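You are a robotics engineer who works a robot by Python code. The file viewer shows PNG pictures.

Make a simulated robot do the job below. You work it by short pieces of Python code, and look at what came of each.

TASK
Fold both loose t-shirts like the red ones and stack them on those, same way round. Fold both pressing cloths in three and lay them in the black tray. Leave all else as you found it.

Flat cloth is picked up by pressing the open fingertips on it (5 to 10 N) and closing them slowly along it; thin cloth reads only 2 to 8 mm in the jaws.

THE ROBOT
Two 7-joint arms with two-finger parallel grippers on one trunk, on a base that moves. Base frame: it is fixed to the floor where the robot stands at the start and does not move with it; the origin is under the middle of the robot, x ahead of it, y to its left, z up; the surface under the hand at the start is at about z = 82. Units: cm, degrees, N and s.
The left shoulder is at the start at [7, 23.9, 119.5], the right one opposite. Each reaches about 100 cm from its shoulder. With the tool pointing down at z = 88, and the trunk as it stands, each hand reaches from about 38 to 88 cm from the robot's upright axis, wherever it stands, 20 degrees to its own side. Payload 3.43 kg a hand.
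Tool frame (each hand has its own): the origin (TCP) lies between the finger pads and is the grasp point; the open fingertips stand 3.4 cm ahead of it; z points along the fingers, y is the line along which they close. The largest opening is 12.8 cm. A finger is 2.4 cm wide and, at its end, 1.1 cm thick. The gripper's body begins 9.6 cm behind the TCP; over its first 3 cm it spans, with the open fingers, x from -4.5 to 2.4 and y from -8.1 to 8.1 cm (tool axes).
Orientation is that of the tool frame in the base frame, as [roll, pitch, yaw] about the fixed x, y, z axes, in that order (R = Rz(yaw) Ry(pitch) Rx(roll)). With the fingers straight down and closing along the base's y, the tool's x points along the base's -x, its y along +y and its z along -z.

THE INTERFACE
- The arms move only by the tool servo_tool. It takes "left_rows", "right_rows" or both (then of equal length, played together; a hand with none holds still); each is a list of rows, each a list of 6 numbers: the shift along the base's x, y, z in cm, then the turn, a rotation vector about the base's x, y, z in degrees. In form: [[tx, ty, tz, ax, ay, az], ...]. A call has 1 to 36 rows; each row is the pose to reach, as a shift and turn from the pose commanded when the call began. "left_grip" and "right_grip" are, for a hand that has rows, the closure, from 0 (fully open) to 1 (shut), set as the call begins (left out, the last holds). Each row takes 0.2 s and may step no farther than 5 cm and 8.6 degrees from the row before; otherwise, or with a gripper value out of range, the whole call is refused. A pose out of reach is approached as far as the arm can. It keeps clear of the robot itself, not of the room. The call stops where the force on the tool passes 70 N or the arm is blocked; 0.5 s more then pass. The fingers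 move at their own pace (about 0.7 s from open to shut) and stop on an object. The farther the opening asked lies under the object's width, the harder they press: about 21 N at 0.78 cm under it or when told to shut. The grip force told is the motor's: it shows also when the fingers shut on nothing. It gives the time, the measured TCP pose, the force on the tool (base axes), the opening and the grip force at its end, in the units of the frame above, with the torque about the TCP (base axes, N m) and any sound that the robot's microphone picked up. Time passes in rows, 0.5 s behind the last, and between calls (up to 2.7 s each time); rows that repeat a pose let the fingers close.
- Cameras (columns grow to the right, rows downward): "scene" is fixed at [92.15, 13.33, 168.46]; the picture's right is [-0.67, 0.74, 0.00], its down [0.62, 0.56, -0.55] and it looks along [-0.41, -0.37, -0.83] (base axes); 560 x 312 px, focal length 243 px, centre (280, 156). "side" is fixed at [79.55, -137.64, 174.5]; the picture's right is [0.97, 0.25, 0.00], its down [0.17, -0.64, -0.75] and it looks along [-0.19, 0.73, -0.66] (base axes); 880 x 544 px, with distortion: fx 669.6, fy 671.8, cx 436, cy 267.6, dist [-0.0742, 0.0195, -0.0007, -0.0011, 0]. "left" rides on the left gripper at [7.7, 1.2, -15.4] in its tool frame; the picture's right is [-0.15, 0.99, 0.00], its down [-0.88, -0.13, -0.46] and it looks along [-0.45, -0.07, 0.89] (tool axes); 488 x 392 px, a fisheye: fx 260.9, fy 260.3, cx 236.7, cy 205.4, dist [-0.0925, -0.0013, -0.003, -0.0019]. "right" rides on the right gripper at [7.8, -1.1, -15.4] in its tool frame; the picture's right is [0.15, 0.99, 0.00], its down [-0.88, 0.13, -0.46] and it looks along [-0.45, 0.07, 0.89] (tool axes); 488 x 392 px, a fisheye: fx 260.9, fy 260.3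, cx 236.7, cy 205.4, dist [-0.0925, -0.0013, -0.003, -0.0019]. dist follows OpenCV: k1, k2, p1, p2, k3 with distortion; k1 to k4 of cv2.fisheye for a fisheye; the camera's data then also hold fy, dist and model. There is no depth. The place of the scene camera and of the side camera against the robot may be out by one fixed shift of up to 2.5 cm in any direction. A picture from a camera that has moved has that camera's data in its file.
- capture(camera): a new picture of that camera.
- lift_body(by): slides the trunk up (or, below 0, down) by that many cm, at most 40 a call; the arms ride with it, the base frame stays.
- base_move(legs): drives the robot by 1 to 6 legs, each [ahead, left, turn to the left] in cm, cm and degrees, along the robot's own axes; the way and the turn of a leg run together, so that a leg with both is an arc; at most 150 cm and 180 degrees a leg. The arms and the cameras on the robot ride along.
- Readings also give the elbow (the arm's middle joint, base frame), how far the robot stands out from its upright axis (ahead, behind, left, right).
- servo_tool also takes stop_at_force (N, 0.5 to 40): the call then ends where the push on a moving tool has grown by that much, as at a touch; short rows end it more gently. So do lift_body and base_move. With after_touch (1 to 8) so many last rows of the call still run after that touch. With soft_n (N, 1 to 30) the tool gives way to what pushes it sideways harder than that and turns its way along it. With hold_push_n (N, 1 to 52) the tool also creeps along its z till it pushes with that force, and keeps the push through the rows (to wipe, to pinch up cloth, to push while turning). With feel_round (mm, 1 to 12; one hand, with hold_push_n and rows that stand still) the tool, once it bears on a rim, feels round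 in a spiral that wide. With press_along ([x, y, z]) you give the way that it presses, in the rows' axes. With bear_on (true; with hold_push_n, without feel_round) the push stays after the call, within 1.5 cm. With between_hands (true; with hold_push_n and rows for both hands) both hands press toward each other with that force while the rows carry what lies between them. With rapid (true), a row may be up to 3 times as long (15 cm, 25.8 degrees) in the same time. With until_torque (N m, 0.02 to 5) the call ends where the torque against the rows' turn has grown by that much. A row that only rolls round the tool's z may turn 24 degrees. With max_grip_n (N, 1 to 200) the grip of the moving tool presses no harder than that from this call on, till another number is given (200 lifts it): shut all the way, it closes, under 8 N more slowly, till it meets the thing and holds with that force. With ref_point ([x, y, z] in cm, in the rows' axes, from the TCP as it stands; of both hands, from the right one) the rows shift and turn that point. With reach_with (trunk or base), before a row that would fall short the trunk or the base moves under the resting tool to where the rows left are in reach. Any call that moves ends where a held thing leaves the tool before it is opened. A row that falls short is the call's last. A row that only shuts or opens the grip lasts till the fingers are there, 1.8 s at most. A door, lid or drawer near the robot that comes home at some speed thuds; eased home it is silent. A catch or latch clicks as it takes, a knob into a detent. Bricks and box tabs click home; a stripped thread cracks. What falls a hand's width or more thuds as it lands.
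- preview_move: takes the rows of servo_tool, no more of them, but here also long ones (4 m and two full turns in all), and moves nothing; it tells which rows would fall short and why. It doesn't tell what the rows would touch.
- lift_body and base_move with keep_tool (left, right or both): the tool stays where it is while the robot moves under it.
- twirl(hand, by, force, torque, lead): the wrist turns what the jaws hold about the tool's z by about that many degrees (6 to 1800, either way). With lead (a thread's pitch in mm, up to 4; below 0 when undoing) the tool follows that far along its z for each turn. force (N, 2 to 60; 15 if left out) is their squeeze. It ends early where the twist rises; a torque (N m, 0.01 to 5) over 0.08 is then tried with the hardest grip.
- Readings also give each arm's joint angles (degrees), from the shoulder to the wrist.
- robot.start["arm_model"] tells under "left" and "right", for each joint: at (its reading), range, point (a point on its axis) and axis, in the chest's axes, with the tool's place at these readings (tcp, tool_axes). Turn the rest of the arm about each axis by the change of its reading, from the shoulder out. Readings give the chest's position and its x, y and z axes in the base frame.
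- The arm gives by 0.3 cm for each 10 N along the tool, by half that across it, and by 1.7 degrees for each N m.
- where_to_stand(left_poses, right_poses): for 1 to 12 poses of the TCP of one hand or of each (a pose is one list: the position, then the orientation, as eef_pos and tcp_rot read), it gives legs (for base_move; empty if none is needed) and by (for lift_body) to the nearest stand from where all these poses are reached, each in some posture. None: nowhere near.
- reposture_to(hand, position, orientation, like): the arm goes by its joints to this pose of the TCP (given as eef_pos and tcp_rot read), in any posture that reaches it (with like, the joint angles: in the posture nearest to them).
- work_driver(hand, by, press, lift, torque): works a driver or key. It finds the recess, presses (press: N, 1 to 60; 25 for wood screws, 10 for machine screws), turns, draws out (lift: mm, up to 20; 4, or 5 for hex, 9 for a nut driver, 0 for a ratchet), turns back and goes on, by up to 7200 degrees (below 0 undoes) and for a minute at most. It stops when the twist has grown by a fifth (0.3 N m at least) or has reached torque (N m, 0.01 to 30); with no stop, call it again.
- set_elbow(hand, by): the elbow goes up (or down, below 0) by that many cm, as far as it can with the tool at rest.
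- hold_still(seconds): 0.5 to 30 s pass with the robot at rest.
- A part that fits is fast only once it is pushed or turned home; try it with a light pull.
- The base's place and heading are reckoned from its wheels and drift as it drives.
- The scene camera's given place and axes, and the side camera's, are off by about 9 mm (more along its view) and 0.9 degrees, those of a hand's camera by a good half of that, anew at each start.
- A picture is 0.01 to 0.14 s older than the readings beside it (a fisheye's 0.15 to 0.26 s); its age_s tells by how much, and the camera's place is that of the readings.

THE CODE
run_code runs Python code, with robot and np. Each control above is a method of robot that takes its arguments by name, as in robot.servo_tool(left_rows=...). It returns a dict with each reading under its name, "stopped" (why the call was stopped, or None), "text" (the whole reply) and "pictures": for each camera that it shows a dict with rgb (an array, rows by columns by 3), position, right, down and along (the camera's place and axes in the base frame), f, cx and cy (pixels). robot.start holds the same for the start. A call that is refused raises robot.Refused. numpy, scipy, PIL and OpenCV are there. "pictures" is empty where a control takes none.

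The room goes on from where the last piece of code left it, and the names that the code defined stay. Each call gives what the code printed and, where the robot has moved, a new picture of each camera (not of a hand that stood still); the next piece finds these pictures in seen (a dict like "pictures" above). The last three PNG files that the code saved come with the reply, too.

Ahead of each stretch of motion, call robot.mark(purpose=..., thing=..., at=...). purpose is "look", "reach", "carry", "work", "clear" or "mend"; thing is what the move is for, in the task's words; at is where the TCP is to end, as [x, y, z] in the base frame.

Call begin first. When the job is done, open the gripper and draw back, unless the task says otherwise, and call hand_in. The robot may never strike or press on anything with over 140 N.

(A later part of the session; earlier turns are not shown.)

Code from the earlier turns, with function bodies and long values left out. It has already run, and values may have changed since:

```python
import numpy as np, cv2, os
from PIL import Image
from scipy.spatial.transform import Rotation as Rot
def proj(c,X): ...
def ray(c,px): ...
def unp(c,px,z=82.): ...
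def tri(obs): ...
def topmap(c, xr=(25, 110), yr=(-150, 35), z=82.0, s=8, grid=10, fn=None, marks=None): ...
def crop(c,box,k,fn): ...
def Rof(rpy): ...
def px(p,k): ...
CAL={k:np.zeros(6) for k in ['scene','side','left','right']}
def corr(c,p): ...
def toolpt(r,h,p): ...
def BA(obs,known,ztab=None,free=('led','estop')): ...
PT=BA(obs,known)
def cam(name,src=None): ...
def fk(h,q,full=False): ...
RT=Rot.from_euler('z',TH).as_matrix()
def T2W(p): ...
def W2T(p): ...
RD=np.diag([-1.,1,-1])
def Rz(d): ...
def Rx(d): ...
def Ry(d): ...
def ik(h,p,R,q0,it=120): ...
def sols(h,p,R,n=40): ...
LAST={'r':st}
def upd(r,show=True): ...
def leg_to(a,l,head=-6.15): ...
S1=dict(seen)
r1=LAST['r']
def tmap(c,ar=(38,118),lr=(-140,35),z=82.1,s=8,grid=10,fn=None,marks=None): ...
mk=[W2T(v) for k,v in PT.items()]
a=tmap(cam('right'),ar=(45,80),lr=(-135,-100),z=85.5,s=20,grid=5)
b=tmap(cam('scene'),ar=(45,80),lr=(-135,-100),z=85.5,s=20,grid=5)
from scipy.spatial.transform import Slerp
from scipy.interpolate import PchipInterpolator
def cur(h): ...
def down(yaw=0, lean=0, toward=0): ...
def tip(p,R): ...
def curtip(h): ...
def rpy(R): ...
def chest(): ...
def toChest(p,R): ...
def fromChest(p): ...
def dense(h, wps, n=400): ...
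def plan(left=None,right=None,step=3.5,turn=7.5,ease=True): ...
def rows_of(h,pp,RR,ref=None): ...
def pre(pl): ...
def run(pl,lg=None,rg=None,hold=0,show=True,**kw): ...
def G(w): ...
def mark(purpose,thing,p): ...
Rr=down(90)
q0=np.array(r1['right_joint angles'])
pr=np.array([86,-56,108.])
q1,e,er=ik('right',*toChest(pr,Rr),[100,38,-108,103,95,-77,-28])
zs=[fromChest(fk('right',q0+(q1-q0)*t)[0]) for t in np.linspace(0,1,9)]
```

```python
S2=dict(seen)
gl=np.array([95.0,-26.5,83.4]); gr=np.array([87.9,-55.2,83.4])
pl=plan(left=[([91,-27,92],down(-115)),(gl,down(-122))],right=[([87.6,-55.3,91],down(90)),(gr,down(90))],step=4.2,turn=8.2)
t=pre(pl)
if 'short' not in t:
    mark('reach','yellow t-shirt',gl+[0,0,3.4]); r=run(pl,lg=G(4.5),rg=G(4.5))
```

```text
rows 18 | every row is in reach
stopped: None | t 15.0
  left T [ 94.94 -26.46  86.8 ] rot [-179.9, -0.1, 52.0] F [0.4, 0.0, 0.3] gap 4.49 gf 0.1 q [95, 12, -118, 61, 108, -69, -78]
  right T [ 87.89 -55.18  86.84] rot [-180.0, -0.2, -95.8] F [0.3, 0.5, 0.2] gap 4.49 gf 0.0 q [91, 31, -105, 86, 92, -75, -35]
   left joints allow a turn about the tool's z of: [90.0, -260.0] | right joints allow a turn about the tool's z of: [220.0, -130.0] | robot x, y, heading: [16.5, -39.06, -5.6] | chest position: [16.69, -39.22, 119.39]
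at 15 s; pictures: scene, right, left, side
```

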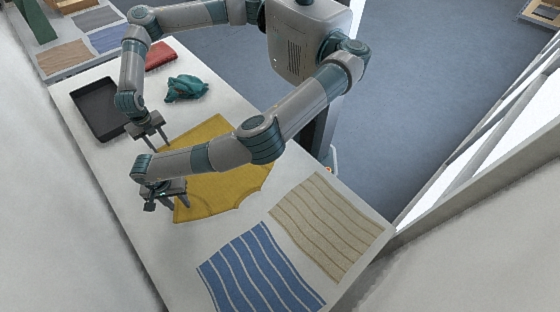

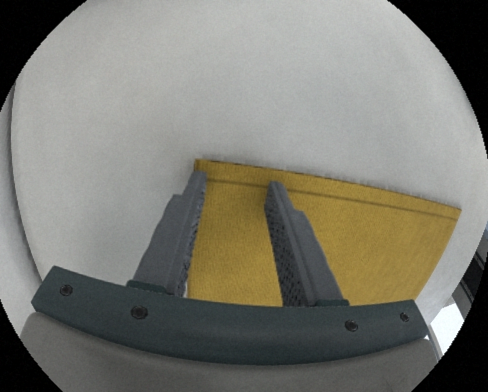

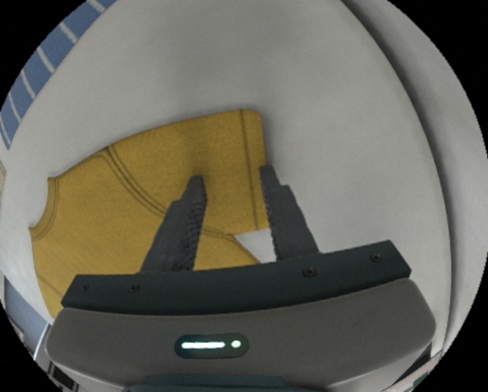

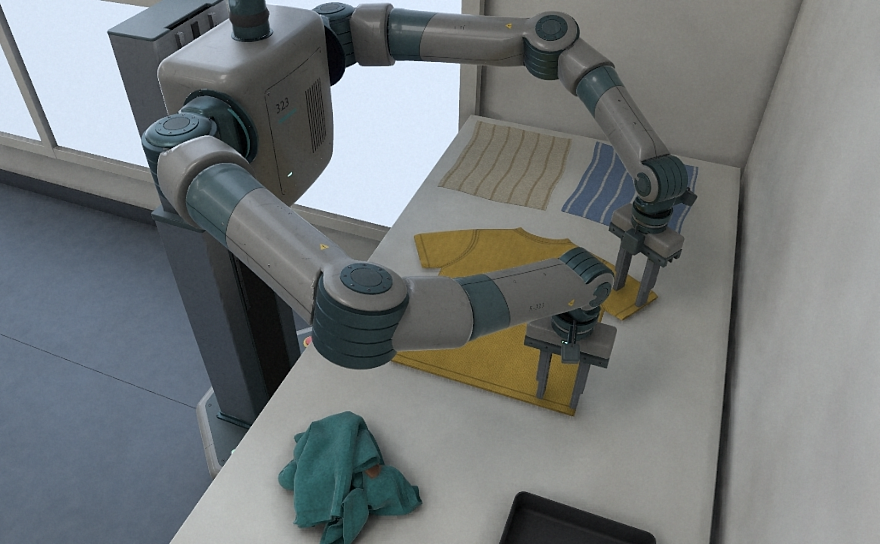

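```python
def foot(h):
    p,R=curtip(h); g=LAST['r'][h+'_finger_gap']/2
    return [p+R@np.array([x,s*y,0]) for s in(-1,1) for x in(-1.2,1.2) for y in(g,g+1.1)]
def handmaps(z=82.2,w=12,s=28,fn='a.png',hs=('left','right')):
    ims=[]
    for h in hs:
        p,_=curtip(h); a0,l0=int(round(p[0])),int(round(p[1]))
        ims.append(tmap(cam(h),ar=(a0-w,a0+w),lr=(l0-w,l0+w),z=z,s=s,grid=5,marks=foot(h)))
    Image.fromarray(np.hstack(ims)).save(fn)
handmaps()
```

```text
at 15 s; pictures: a.png
```

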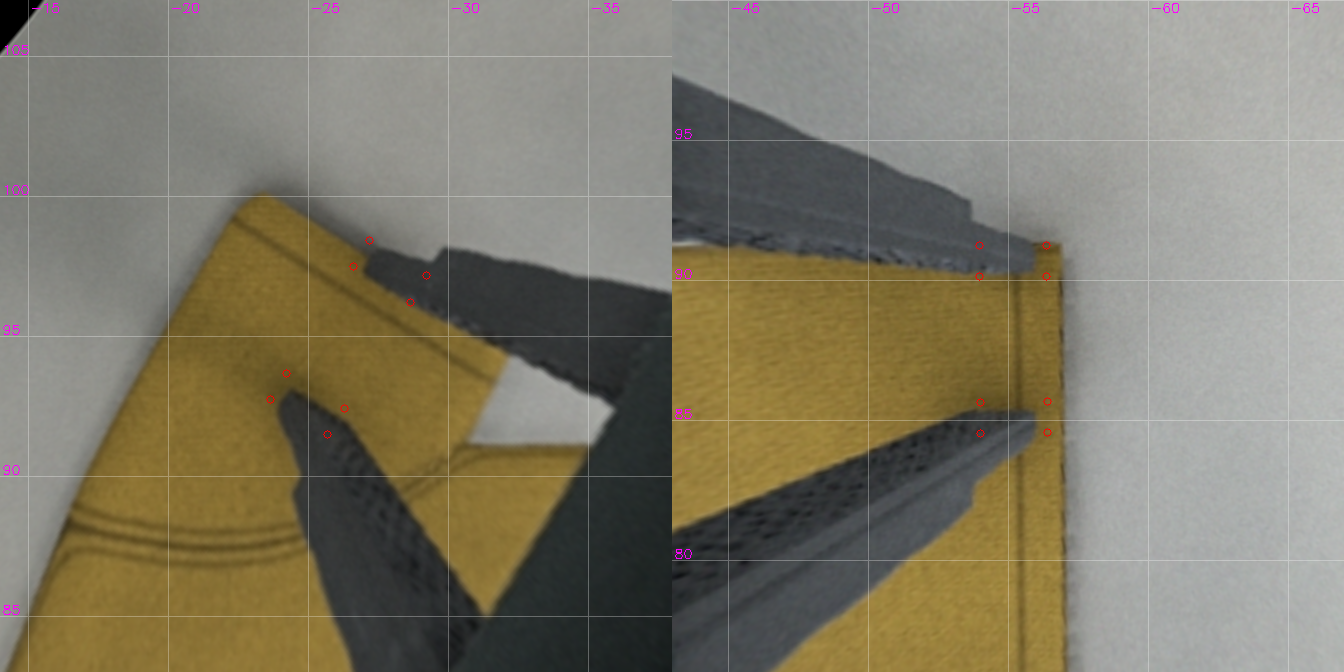

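```python
Z=[0.]*6
mark('reach','yellow t-shirt',[95,-26.5,85.5])
r=upd(robot.servo_tool(left_rows=[Z]*7,right_rows=[Z]*7,hold_push_n=7))
```

```text
stopped: None | t 16.5
  left T [ 94.89 -26.43  85.6 ] rot [179.9, -0.1, 52.0] F [0.3, 1.0, 7.9] gap 4.49 gf 0.0 q [94, 12, -118, 60, 108, -68, -78]
  right T [ 87.94 -55.18  85.9 ] rot [180.0, -0.3, -95.9] F [-0.9, 0.1, 7.5] gap 4.49 gf 0.1 q [90, 31, -105, 85, 91, -75, -36]
   left joints allow a turn about the tool's z of: [90.0, -260.0] | right joints allow a turn about the tool's z of: [210.0, -130.0] | robot x, y, heading: [16.5, -39.06, -5.6] | chest position: [16.51, -39.18, 119.42]
at 17 s; pictures: scene, right, left, side
```

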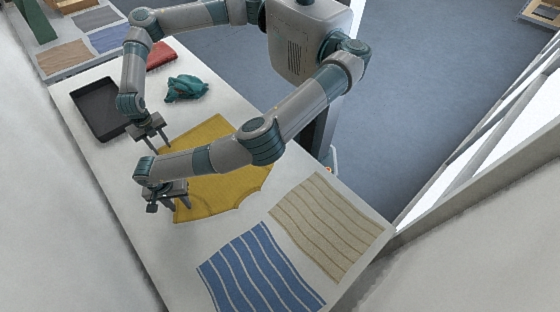

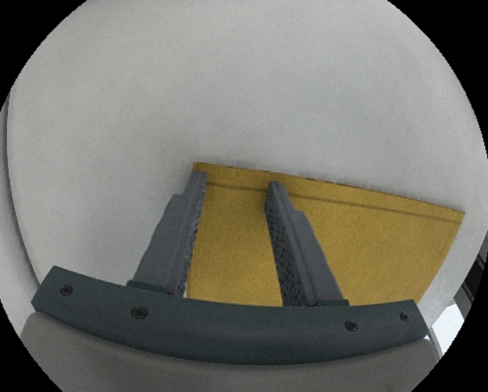

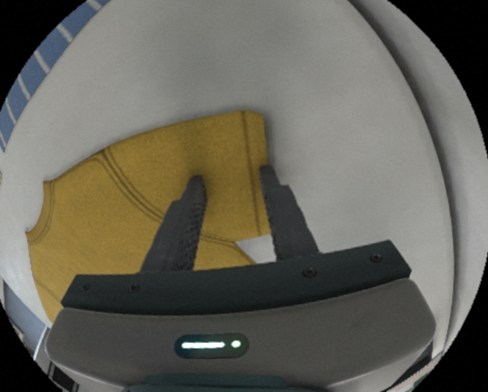

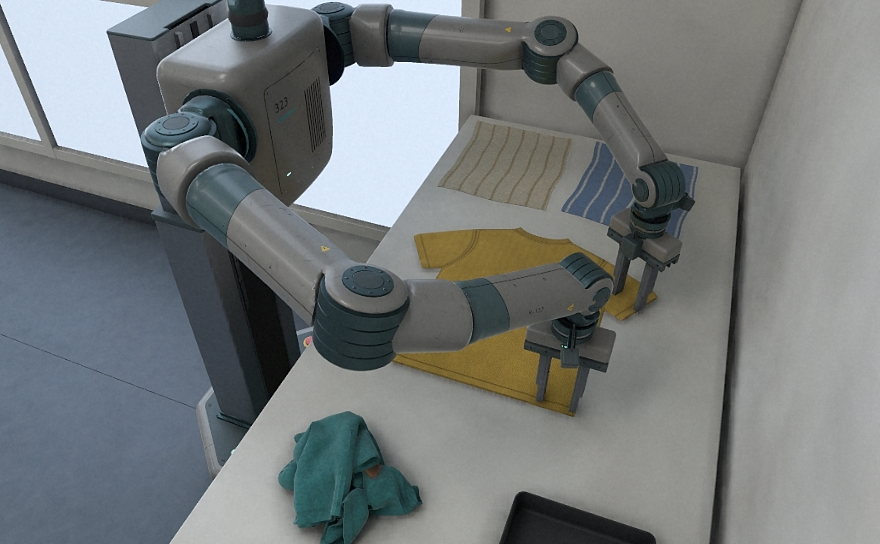

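```python
def pinch(dl=None,dr=None,F=7,n=4,hold=3,mg=20,g=1.0,show=True):
    kw={}
    for h,d in(('left',dl),('right',dr)):
        if d is None: continue
        d=RT@np.array([d[0],d[1],0.])
        kw[h+'_rows']=[[float(v) for v in np.r_[d*min(1,(i+1)/n),0,0,0]] for i in range(n+hold)]; kw[h+'_grip']=g
    return upd(robot.servo_tool(hold_push_n=F,max_grip_n=mg,**kw),show)
mark('work','yellow t-shirt',[93.5,-25.5,85.6])
r=pinch((-1.5,.95),(-1.8,0))
def views(fn='a.png',box=(120,100,370,280),k=3):
    Image.fromarray(np.hstack([crop(seen[h],box,k,None) for h in('left','right') if h in seen])).save(fn)
views()
```

```text
stopped: None | t 18.2
  left T [ 93.46 -25.53  85.62] rot [179.8, 0.1, 51.9] F [0.8, -1.7, 6.4] gap 0.46 gf 13.7 q [95, 14, -118, 66, 106, -67, -75]
  right T [ 86.13 -55.15  85.93] rot [-179.6, -0.1, -95.9] F [0.7, 0.7, 6.3] gap 0.39 gf 21.2 q [90, 32, -105, 90, 90, -75, -32]
   left joints allow a turn about the tool's z of: [90.0, -260.0] | right joints allow a turn about the tool's z of: [200.0, -130.0] | robot x, y, heading: [16.5, -39.06, -5.6] | chest position: [16.54, -39.21, 119.4]
at 18 s; pictures: scene, right, left, side, a.png
```

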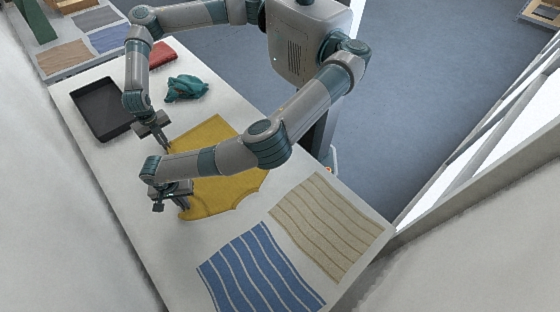

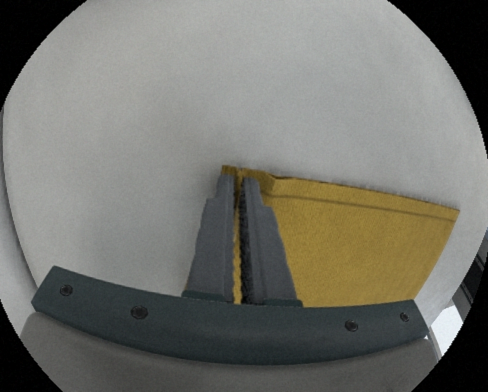

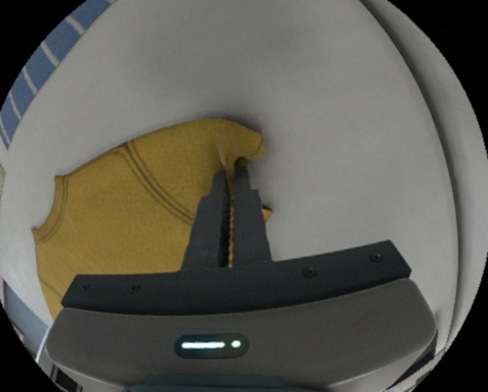

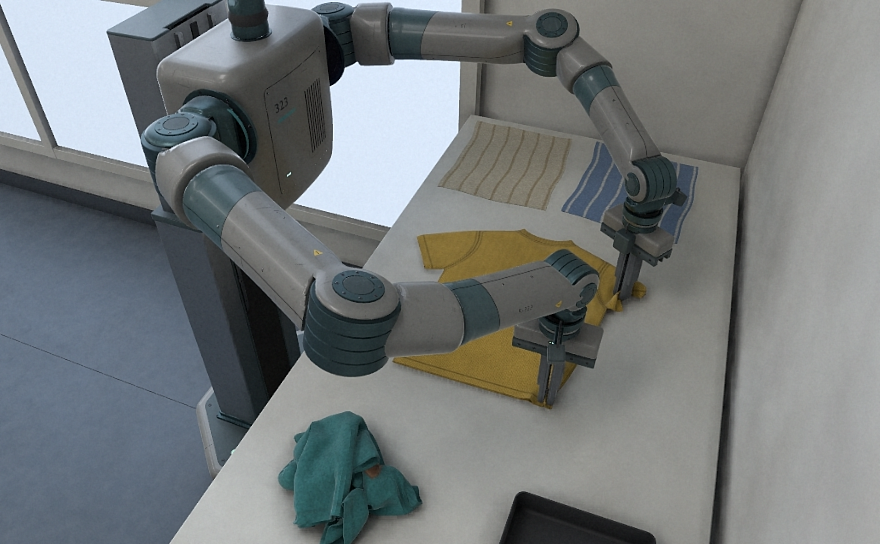

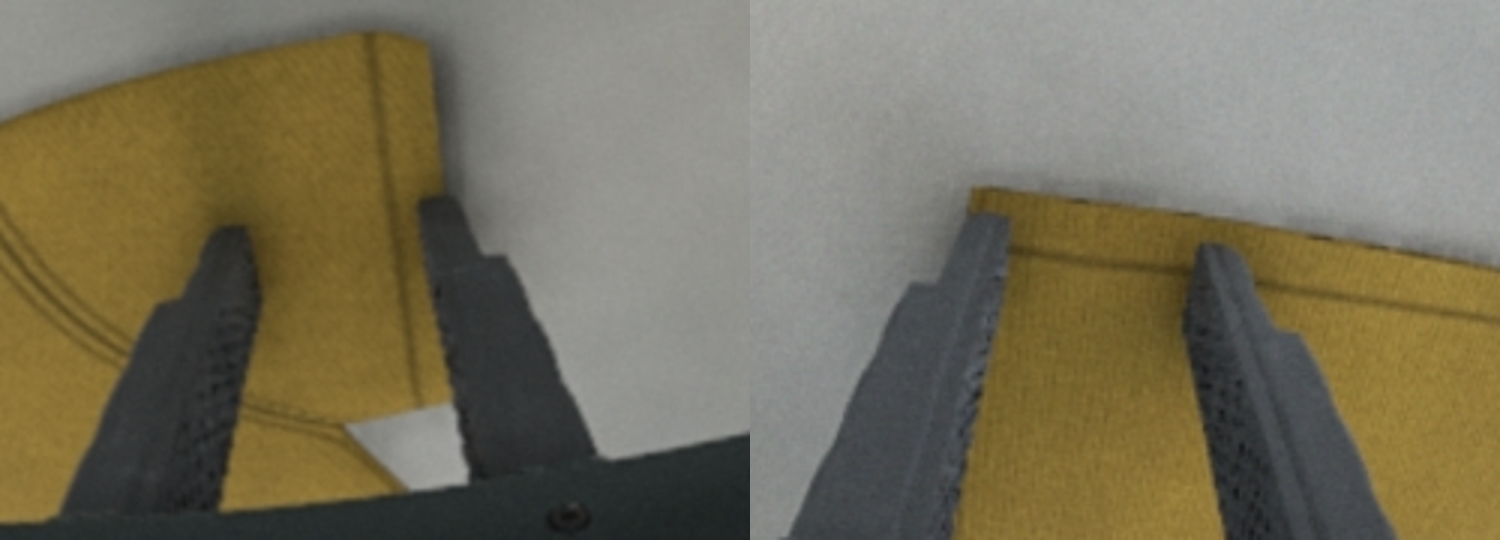

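```python
NOW={}
def snap(names=('scene','side','left','right')):
    for n in names: NOW[n]=robot.capture(camera=n)['pictures'][n]
def cam(name,src=None): return corr((src or NOW)[name],CAL[name])
def views(fn='a.png',box=(120,80,370,280),k=3,hs=('left','right')):
    Image.fromarray(np.hstack([crop(NOW[h],box,k,None) for h in hs])).save(fn)
def work(fn='b.png',ar=(40,108),lr=(-75,0),z=82.3,s=10):
    Image.fromarray(np.hstack([tmap(cam(n),ar=ar,lr=lr,z=z,s=s,grid=5) for n in('side','scene')])).save(fn)
snap(); views(); work(); handmaps(fn='c.png',z=82.4)
```

```text
at 18 s; pictures: a.png, b.png, c.png
```

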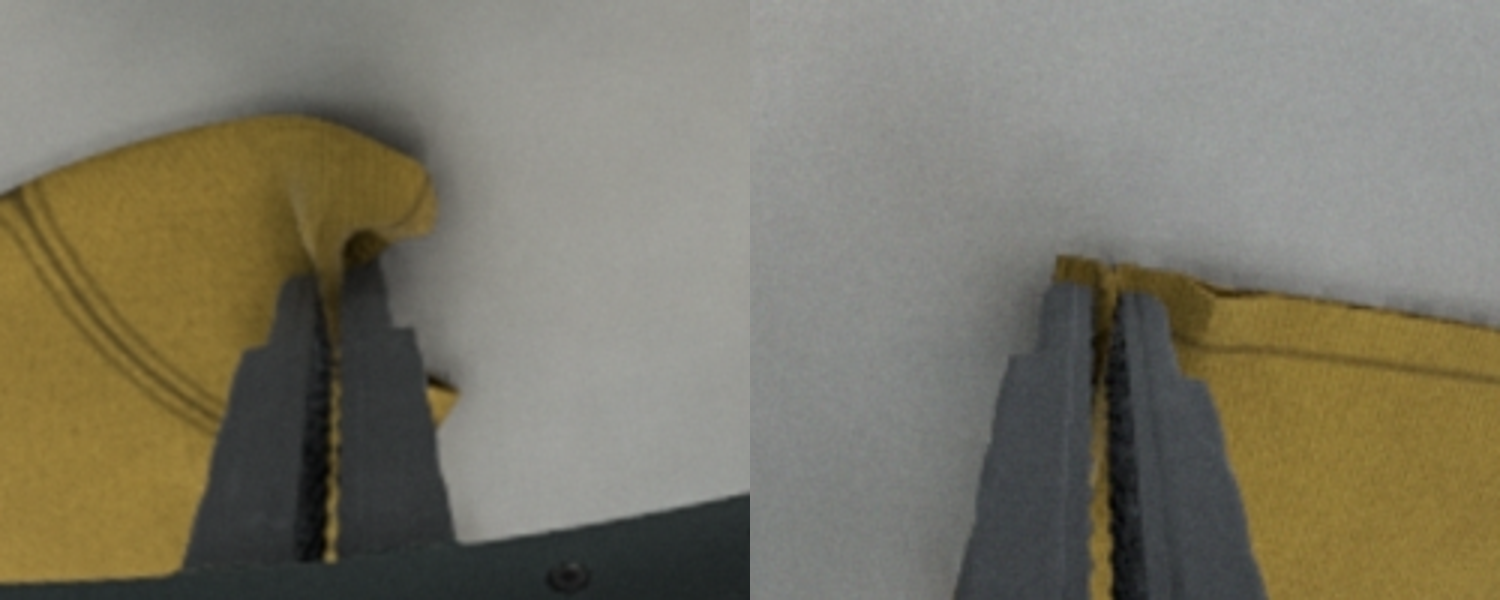

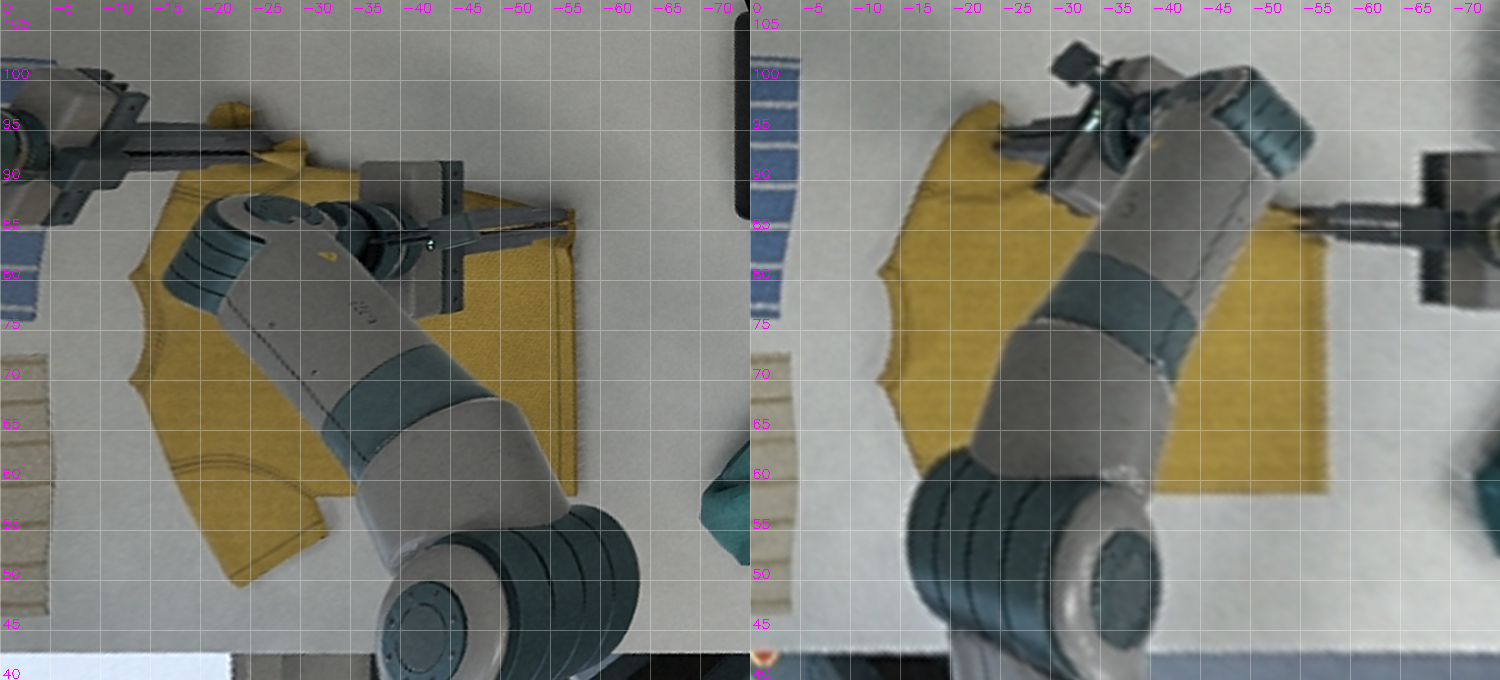

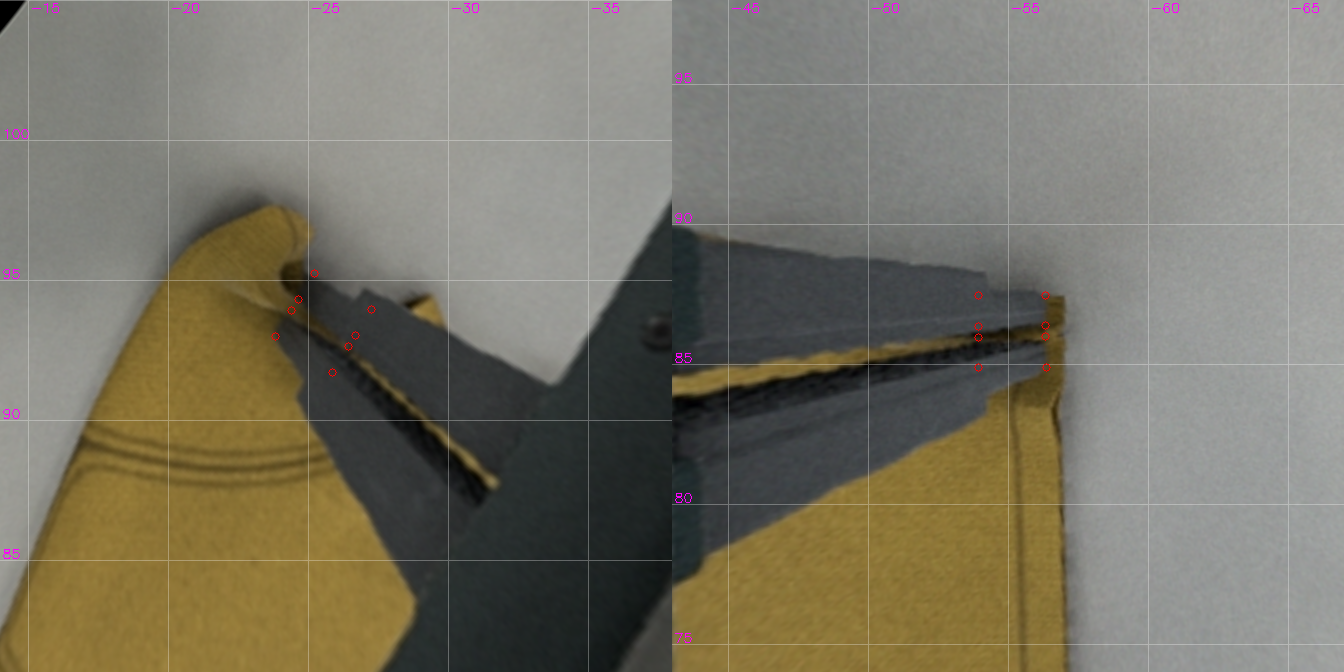

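```python
pl=plan(left=[([90,-25.5,87.3],down(-112)),([84,-25.5,91],down(-90)),([78.5,-25.5,88.3],down(-68)),([75.2,-25.5,84.3],down(-58))],
        right=[([84.6,-55.1,84.8],down(90)),([82.6,-55.1,87],down(90)),([81.3,-55.1,86.2],down(90)),([81.2,-55.1,84.2],down(90))],step=2.0,turn=6)
t=pre(pl)
if 'short' not in t:
    mark('work','yellow t-shirt',[75.2,-25.5,87.7]); r=run(pl)
    snap(); views(); work()
```

```text
rows 15 | every row is in reach
stopped: None | t 21.8
  left T [ 75.1  -25.46  87.39] rot [-179.7, -0.2, 115.8] F [0.7, -0.2, 0.1] gap 0.45 gf 14.2 q [106, 24, -126, 110, 96, -58, 21]
  right T [ 81.17 -55.12  87.26] rot [179.9, 0.2, -96.4] F [0.3, 1.6, 0.5] gap 0.39 gf 21.1 q [92, 36, -106, 101, 89, -75, -24]
   left joints allow a turn about the tool's z of: [190.0, -160.0] | right joints allow a turn about the tool's z of: [190.0, -140.0] | robot x, y, heading: [16.5, -39.05, -5.6] | chest position: [16.62, -39.19, 119.43]
at 22 s; pictures: scene, right, left, side, a.png, b.png
```

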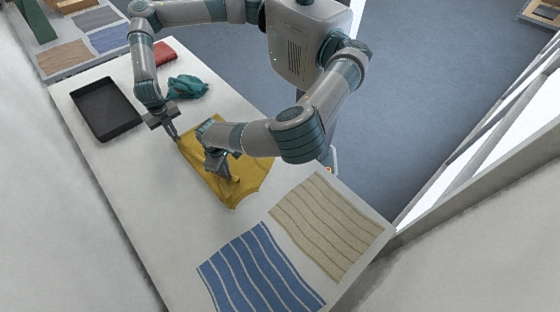

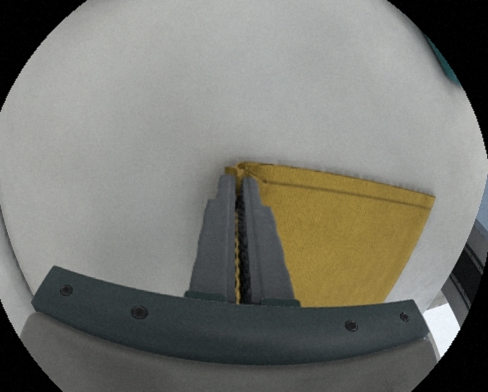

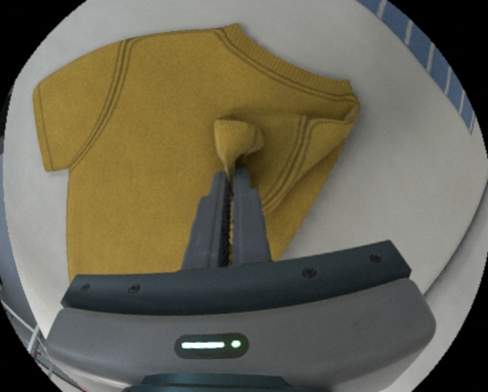

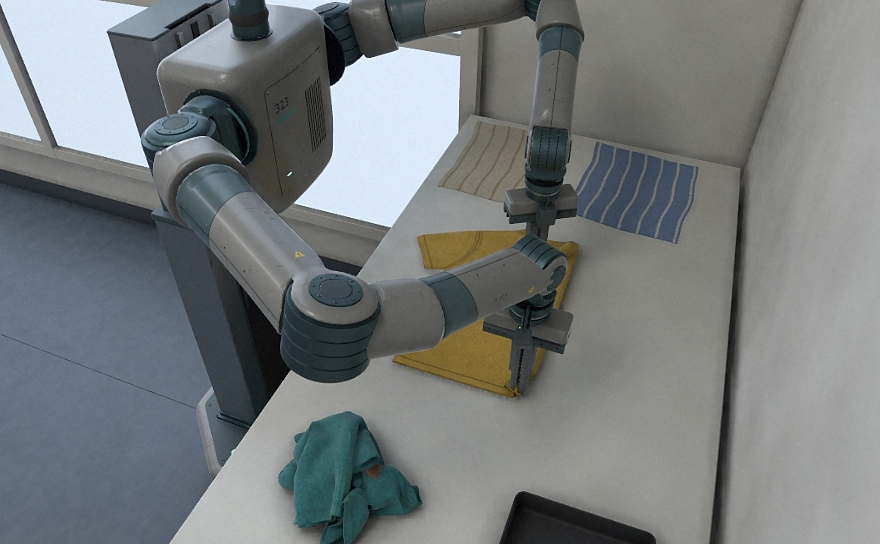

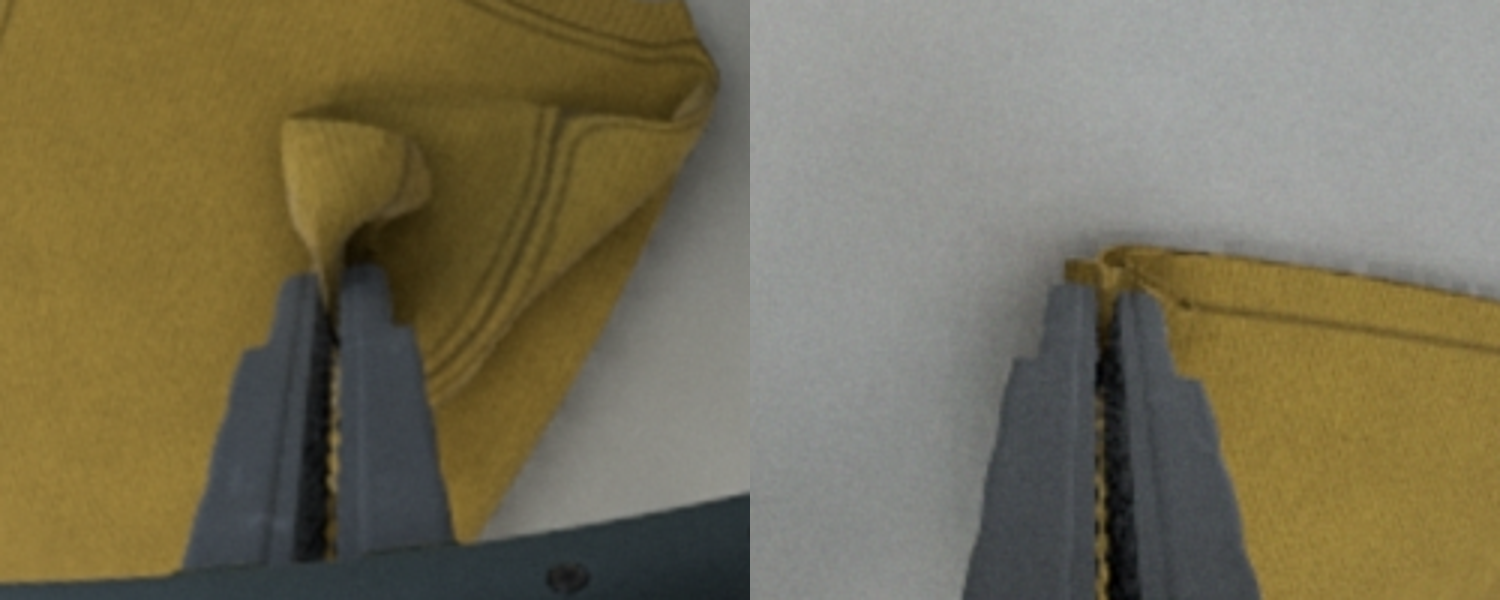

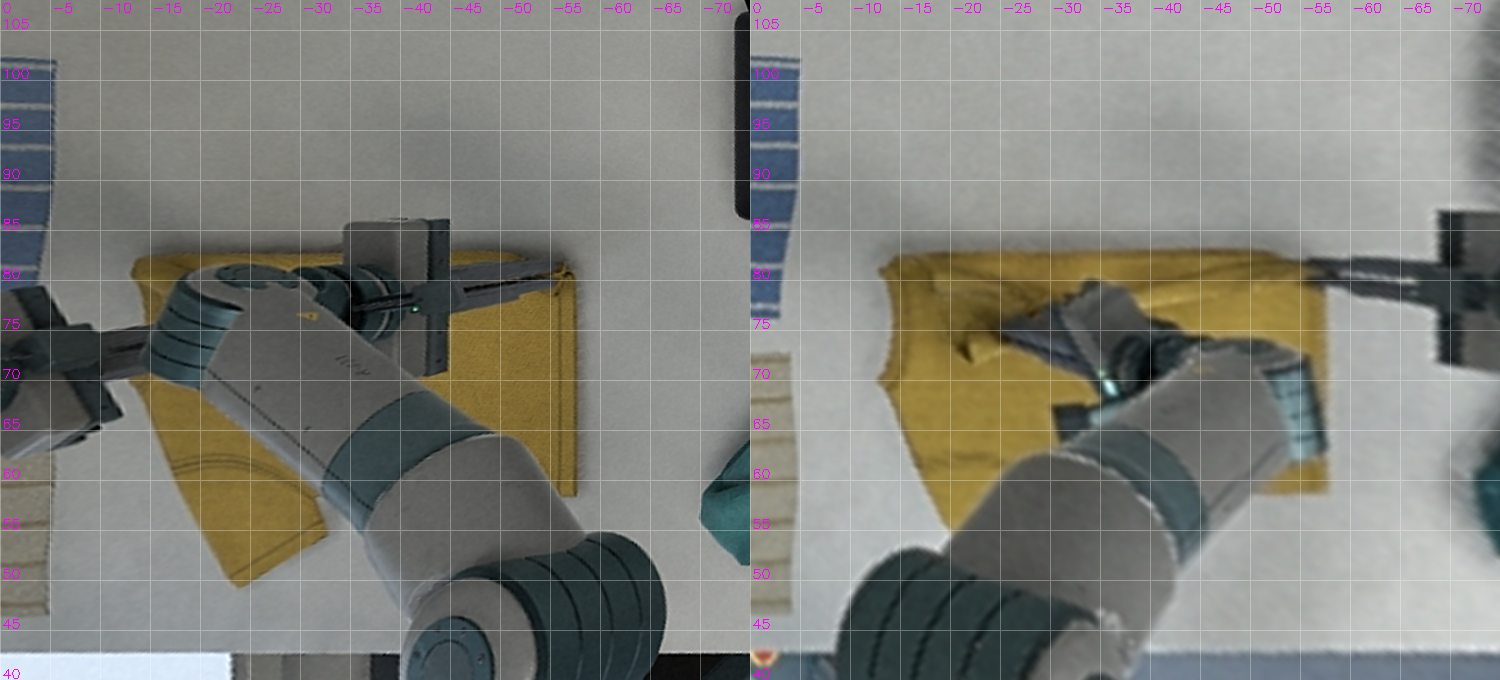

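```python
def zoom(name,p,half=40,k=8,fn='a.png',ret=False):
    u,v=proj(cam(name),T2W(p)); b=(int(u-half),int(v-half*.75),int(u+half),int(v+half*.75)); im=crop(NOW[name],b,k,fn)
    if ret: return im
zoom('side',[80,-56,83.5],35,14); zoom('scene',[78,-32,83.5],50,11,'b.png'); crop(NOW['right'],(200,140,300,210),12,'c.png');
```

```text
at 22 s; pictures: a.png, b.png, c.png
```

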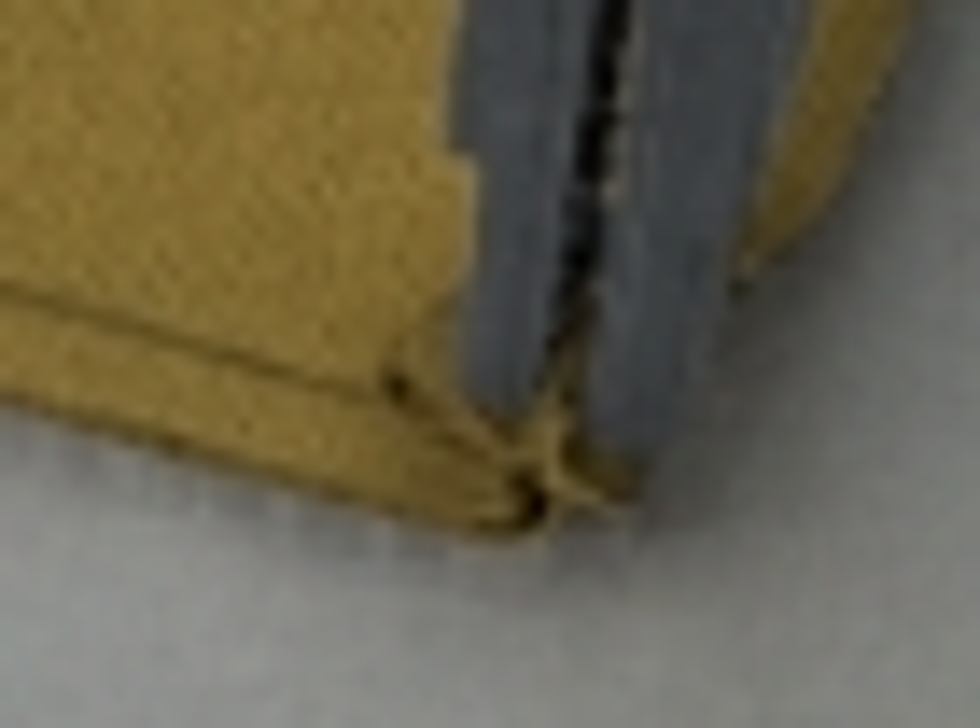

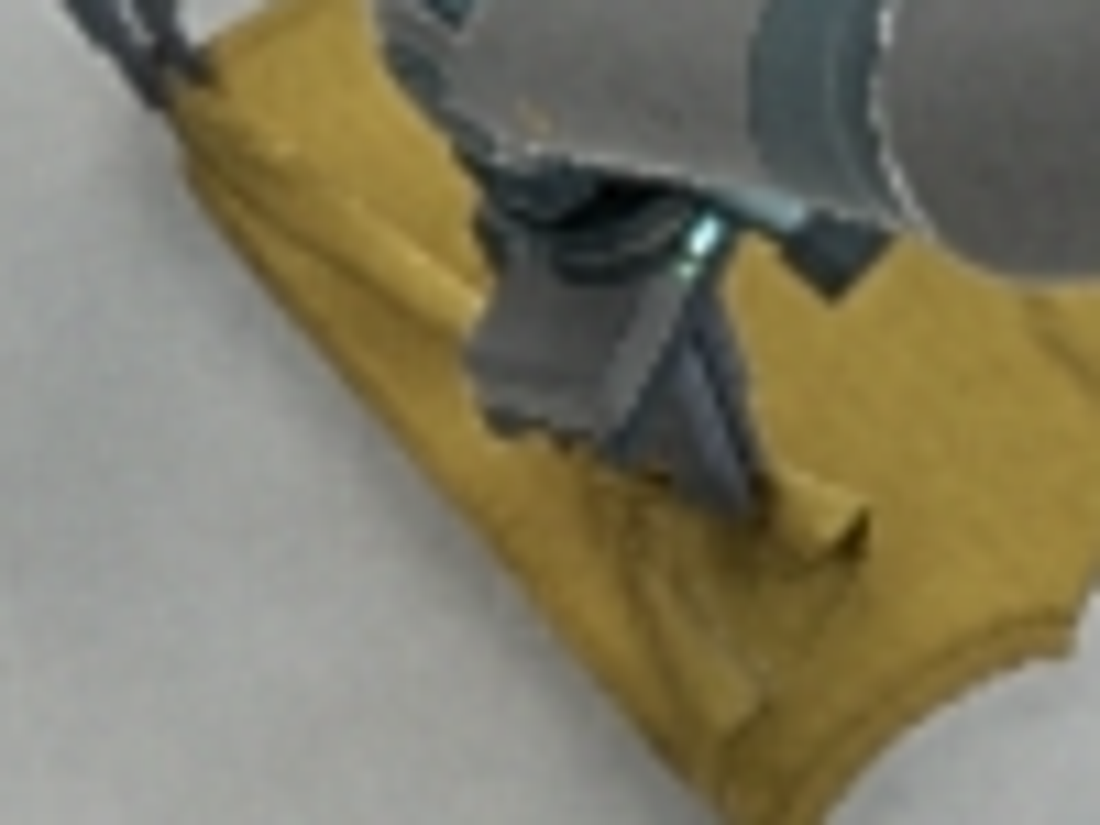

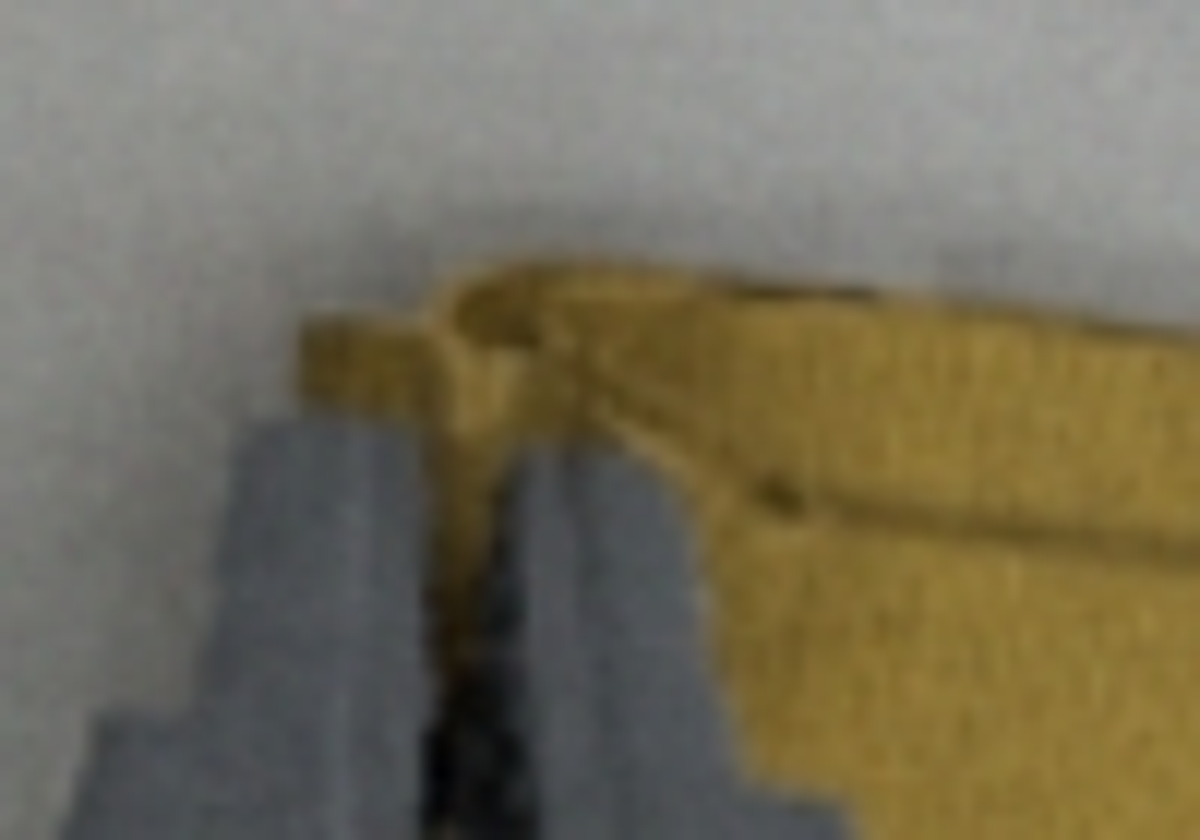

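```python
pl=plan(left=[([73.6,-25.8,84.3],down(-68,50,-160))],right=[([79.7,-55.1,84.2],down(90,55,180))],step=2.0,turn=7.5)
t=pre(pl)
if 'short' not in t:
    mark('work','yellow t-shirt',pl['left'][0][-1]); r=run(pl)
    snap(); views(); zoom('side',[76,-48,83.5],90,6,'b.png'); zoom('scene',[76,-35,83.5],70,8,'c.png')
```

```text
rows 9 | every row is in reach
stopped: None | t 24.8
  left T [ 71.2  -26.75  86.53] rot [130.0, 1.5, 104.8] F [-2.1, 0.6, -0.9] gap 0.45 gf 14.4 q [97, 5, -133, 133, 42, -101, 69]
  right T [ 76.92 -55.15  86.14] rot [-125.1, -0.2, -96.2] F [0.4, 0.9, -1.5] gap 0.38 gf 21.3 q [78, 41, -116, 135, 5, -90, 20]
   left joints allow a turn about the tool's z of: [250.0, -120.0] | right joints allow a turn about the tool's z of: [260.0, -220.0] | robot x, y, heading: [16.5, -39.06, -5.6] | chest position: [16.53, -39.25, 119.43]
at 25 s; pictures: scene, right, left, side, a.png, b.png, c.png
```

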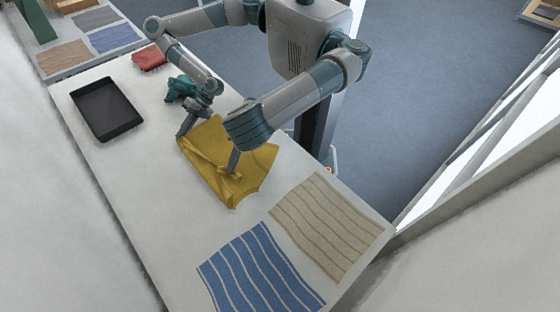

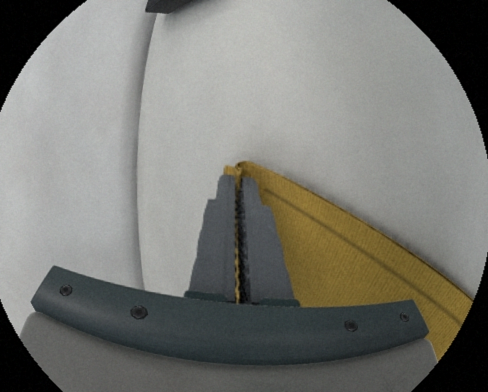

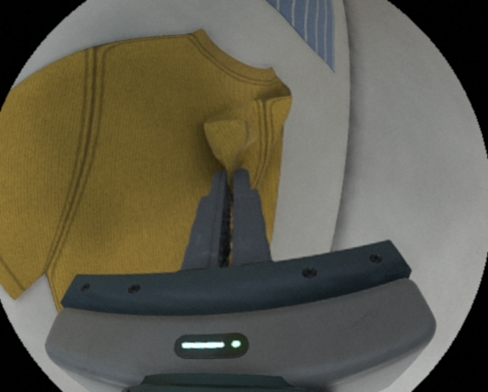

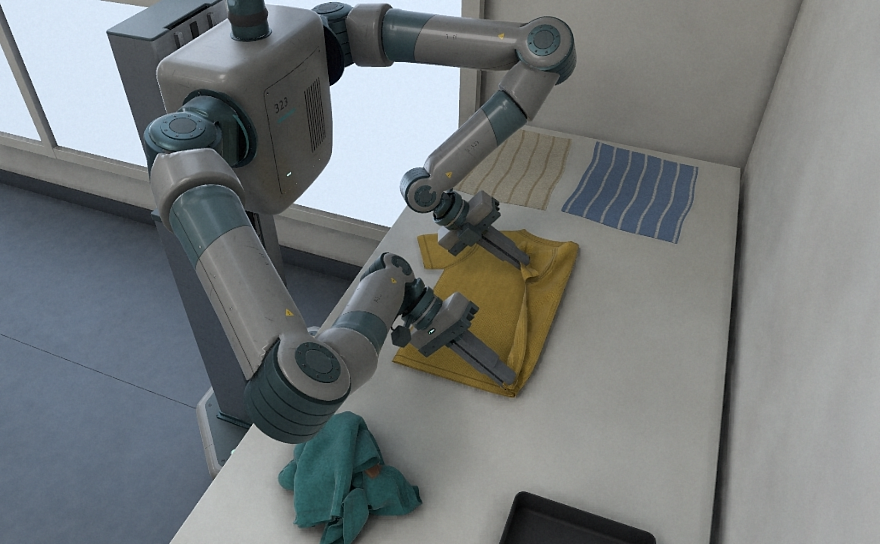

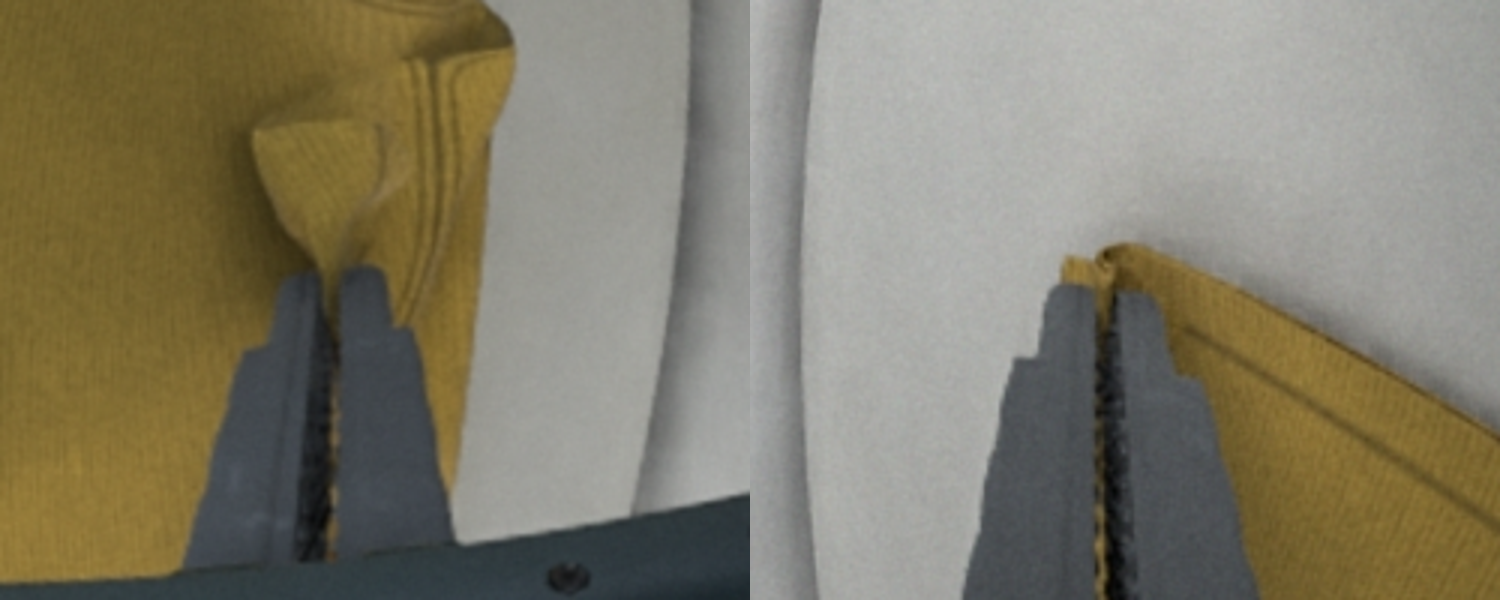

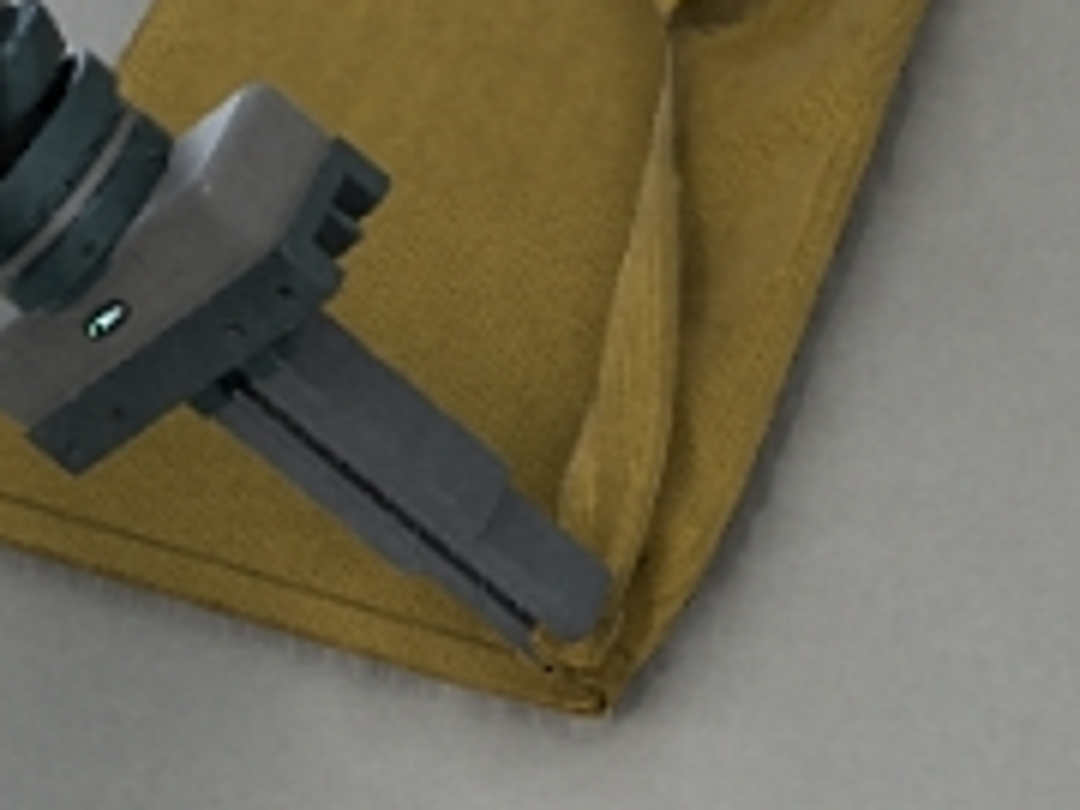

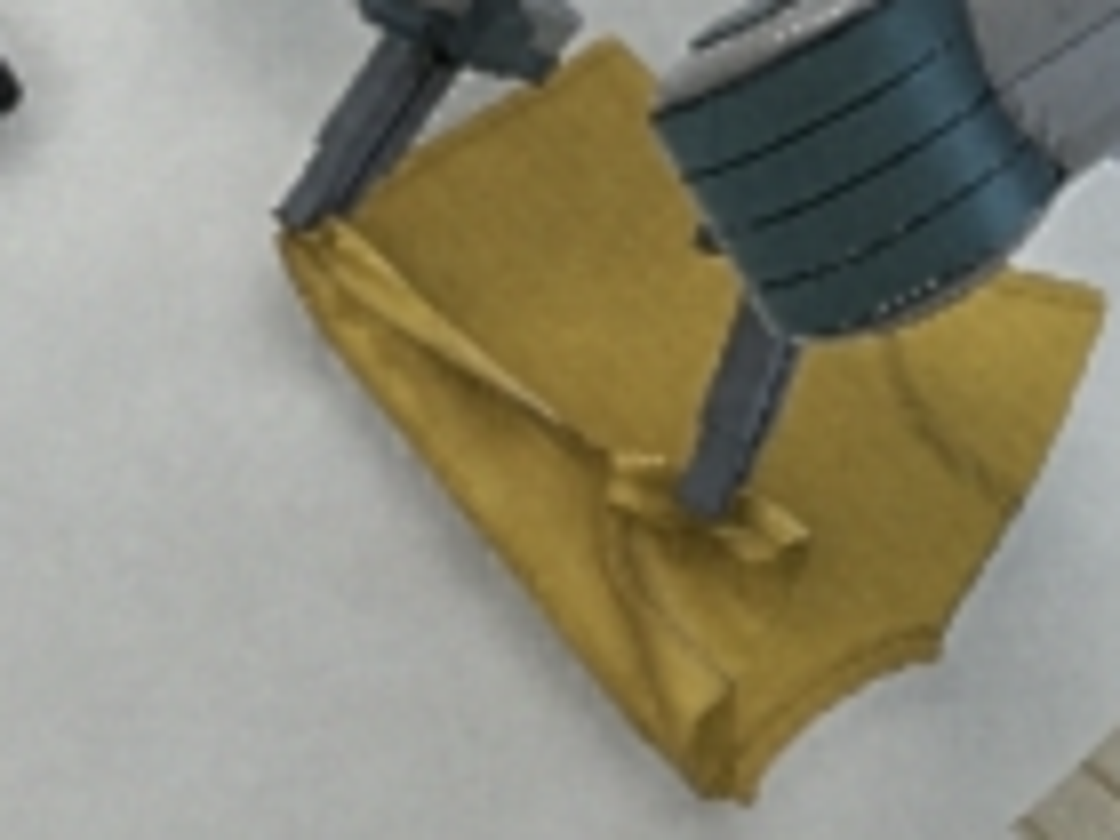

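```python
pl=plan(left=[([72.8,-26.1,85.0],down(-68,45,-160))],right=[([79.0,-55.1,85.0],down(90,48,180))],step=0.6,turn=4)
mark('clear','yellow t-shirt',pl['left'][0][-1]); r=run(pl,lg=G(3.2),rg=G(3.2))
snap(); views(); zoom('side',[76,-48,83.5],90,6,'b.png'); zoom('scene',[76,-35,83.5],70,8,'c.png')
```

```text
stopped: None | t 26.1
  left T [ 70.5  -26.87  87.38] rot [135.0, 1.4, 105.5] F [-2.1, 0.7, -1.5] gap 3.15 gf 0.1 q [99, 8, -130, 134, 46, -97, 67]
  right T [ 76.53 -55.15  87.33] rot [-132.0, 0.1, -96.1] F [0.4, 0.5, -1.1] gap 3.17 gf 0.0 q [82, 42, -114, 136, 16, -87, 17]
   left joints allow a turn about the tool's z of: [250.0, -120.0] | right joints allow a turn about the tool's z of: [260.0, -220.0] | robot x, y, heading: [16.5, -39.05, -5.6] | chest position: [16.53, -39.26, 119.43]
at 26 s; pictures: scene, right, left, side, a.png, b.png, c.png
```

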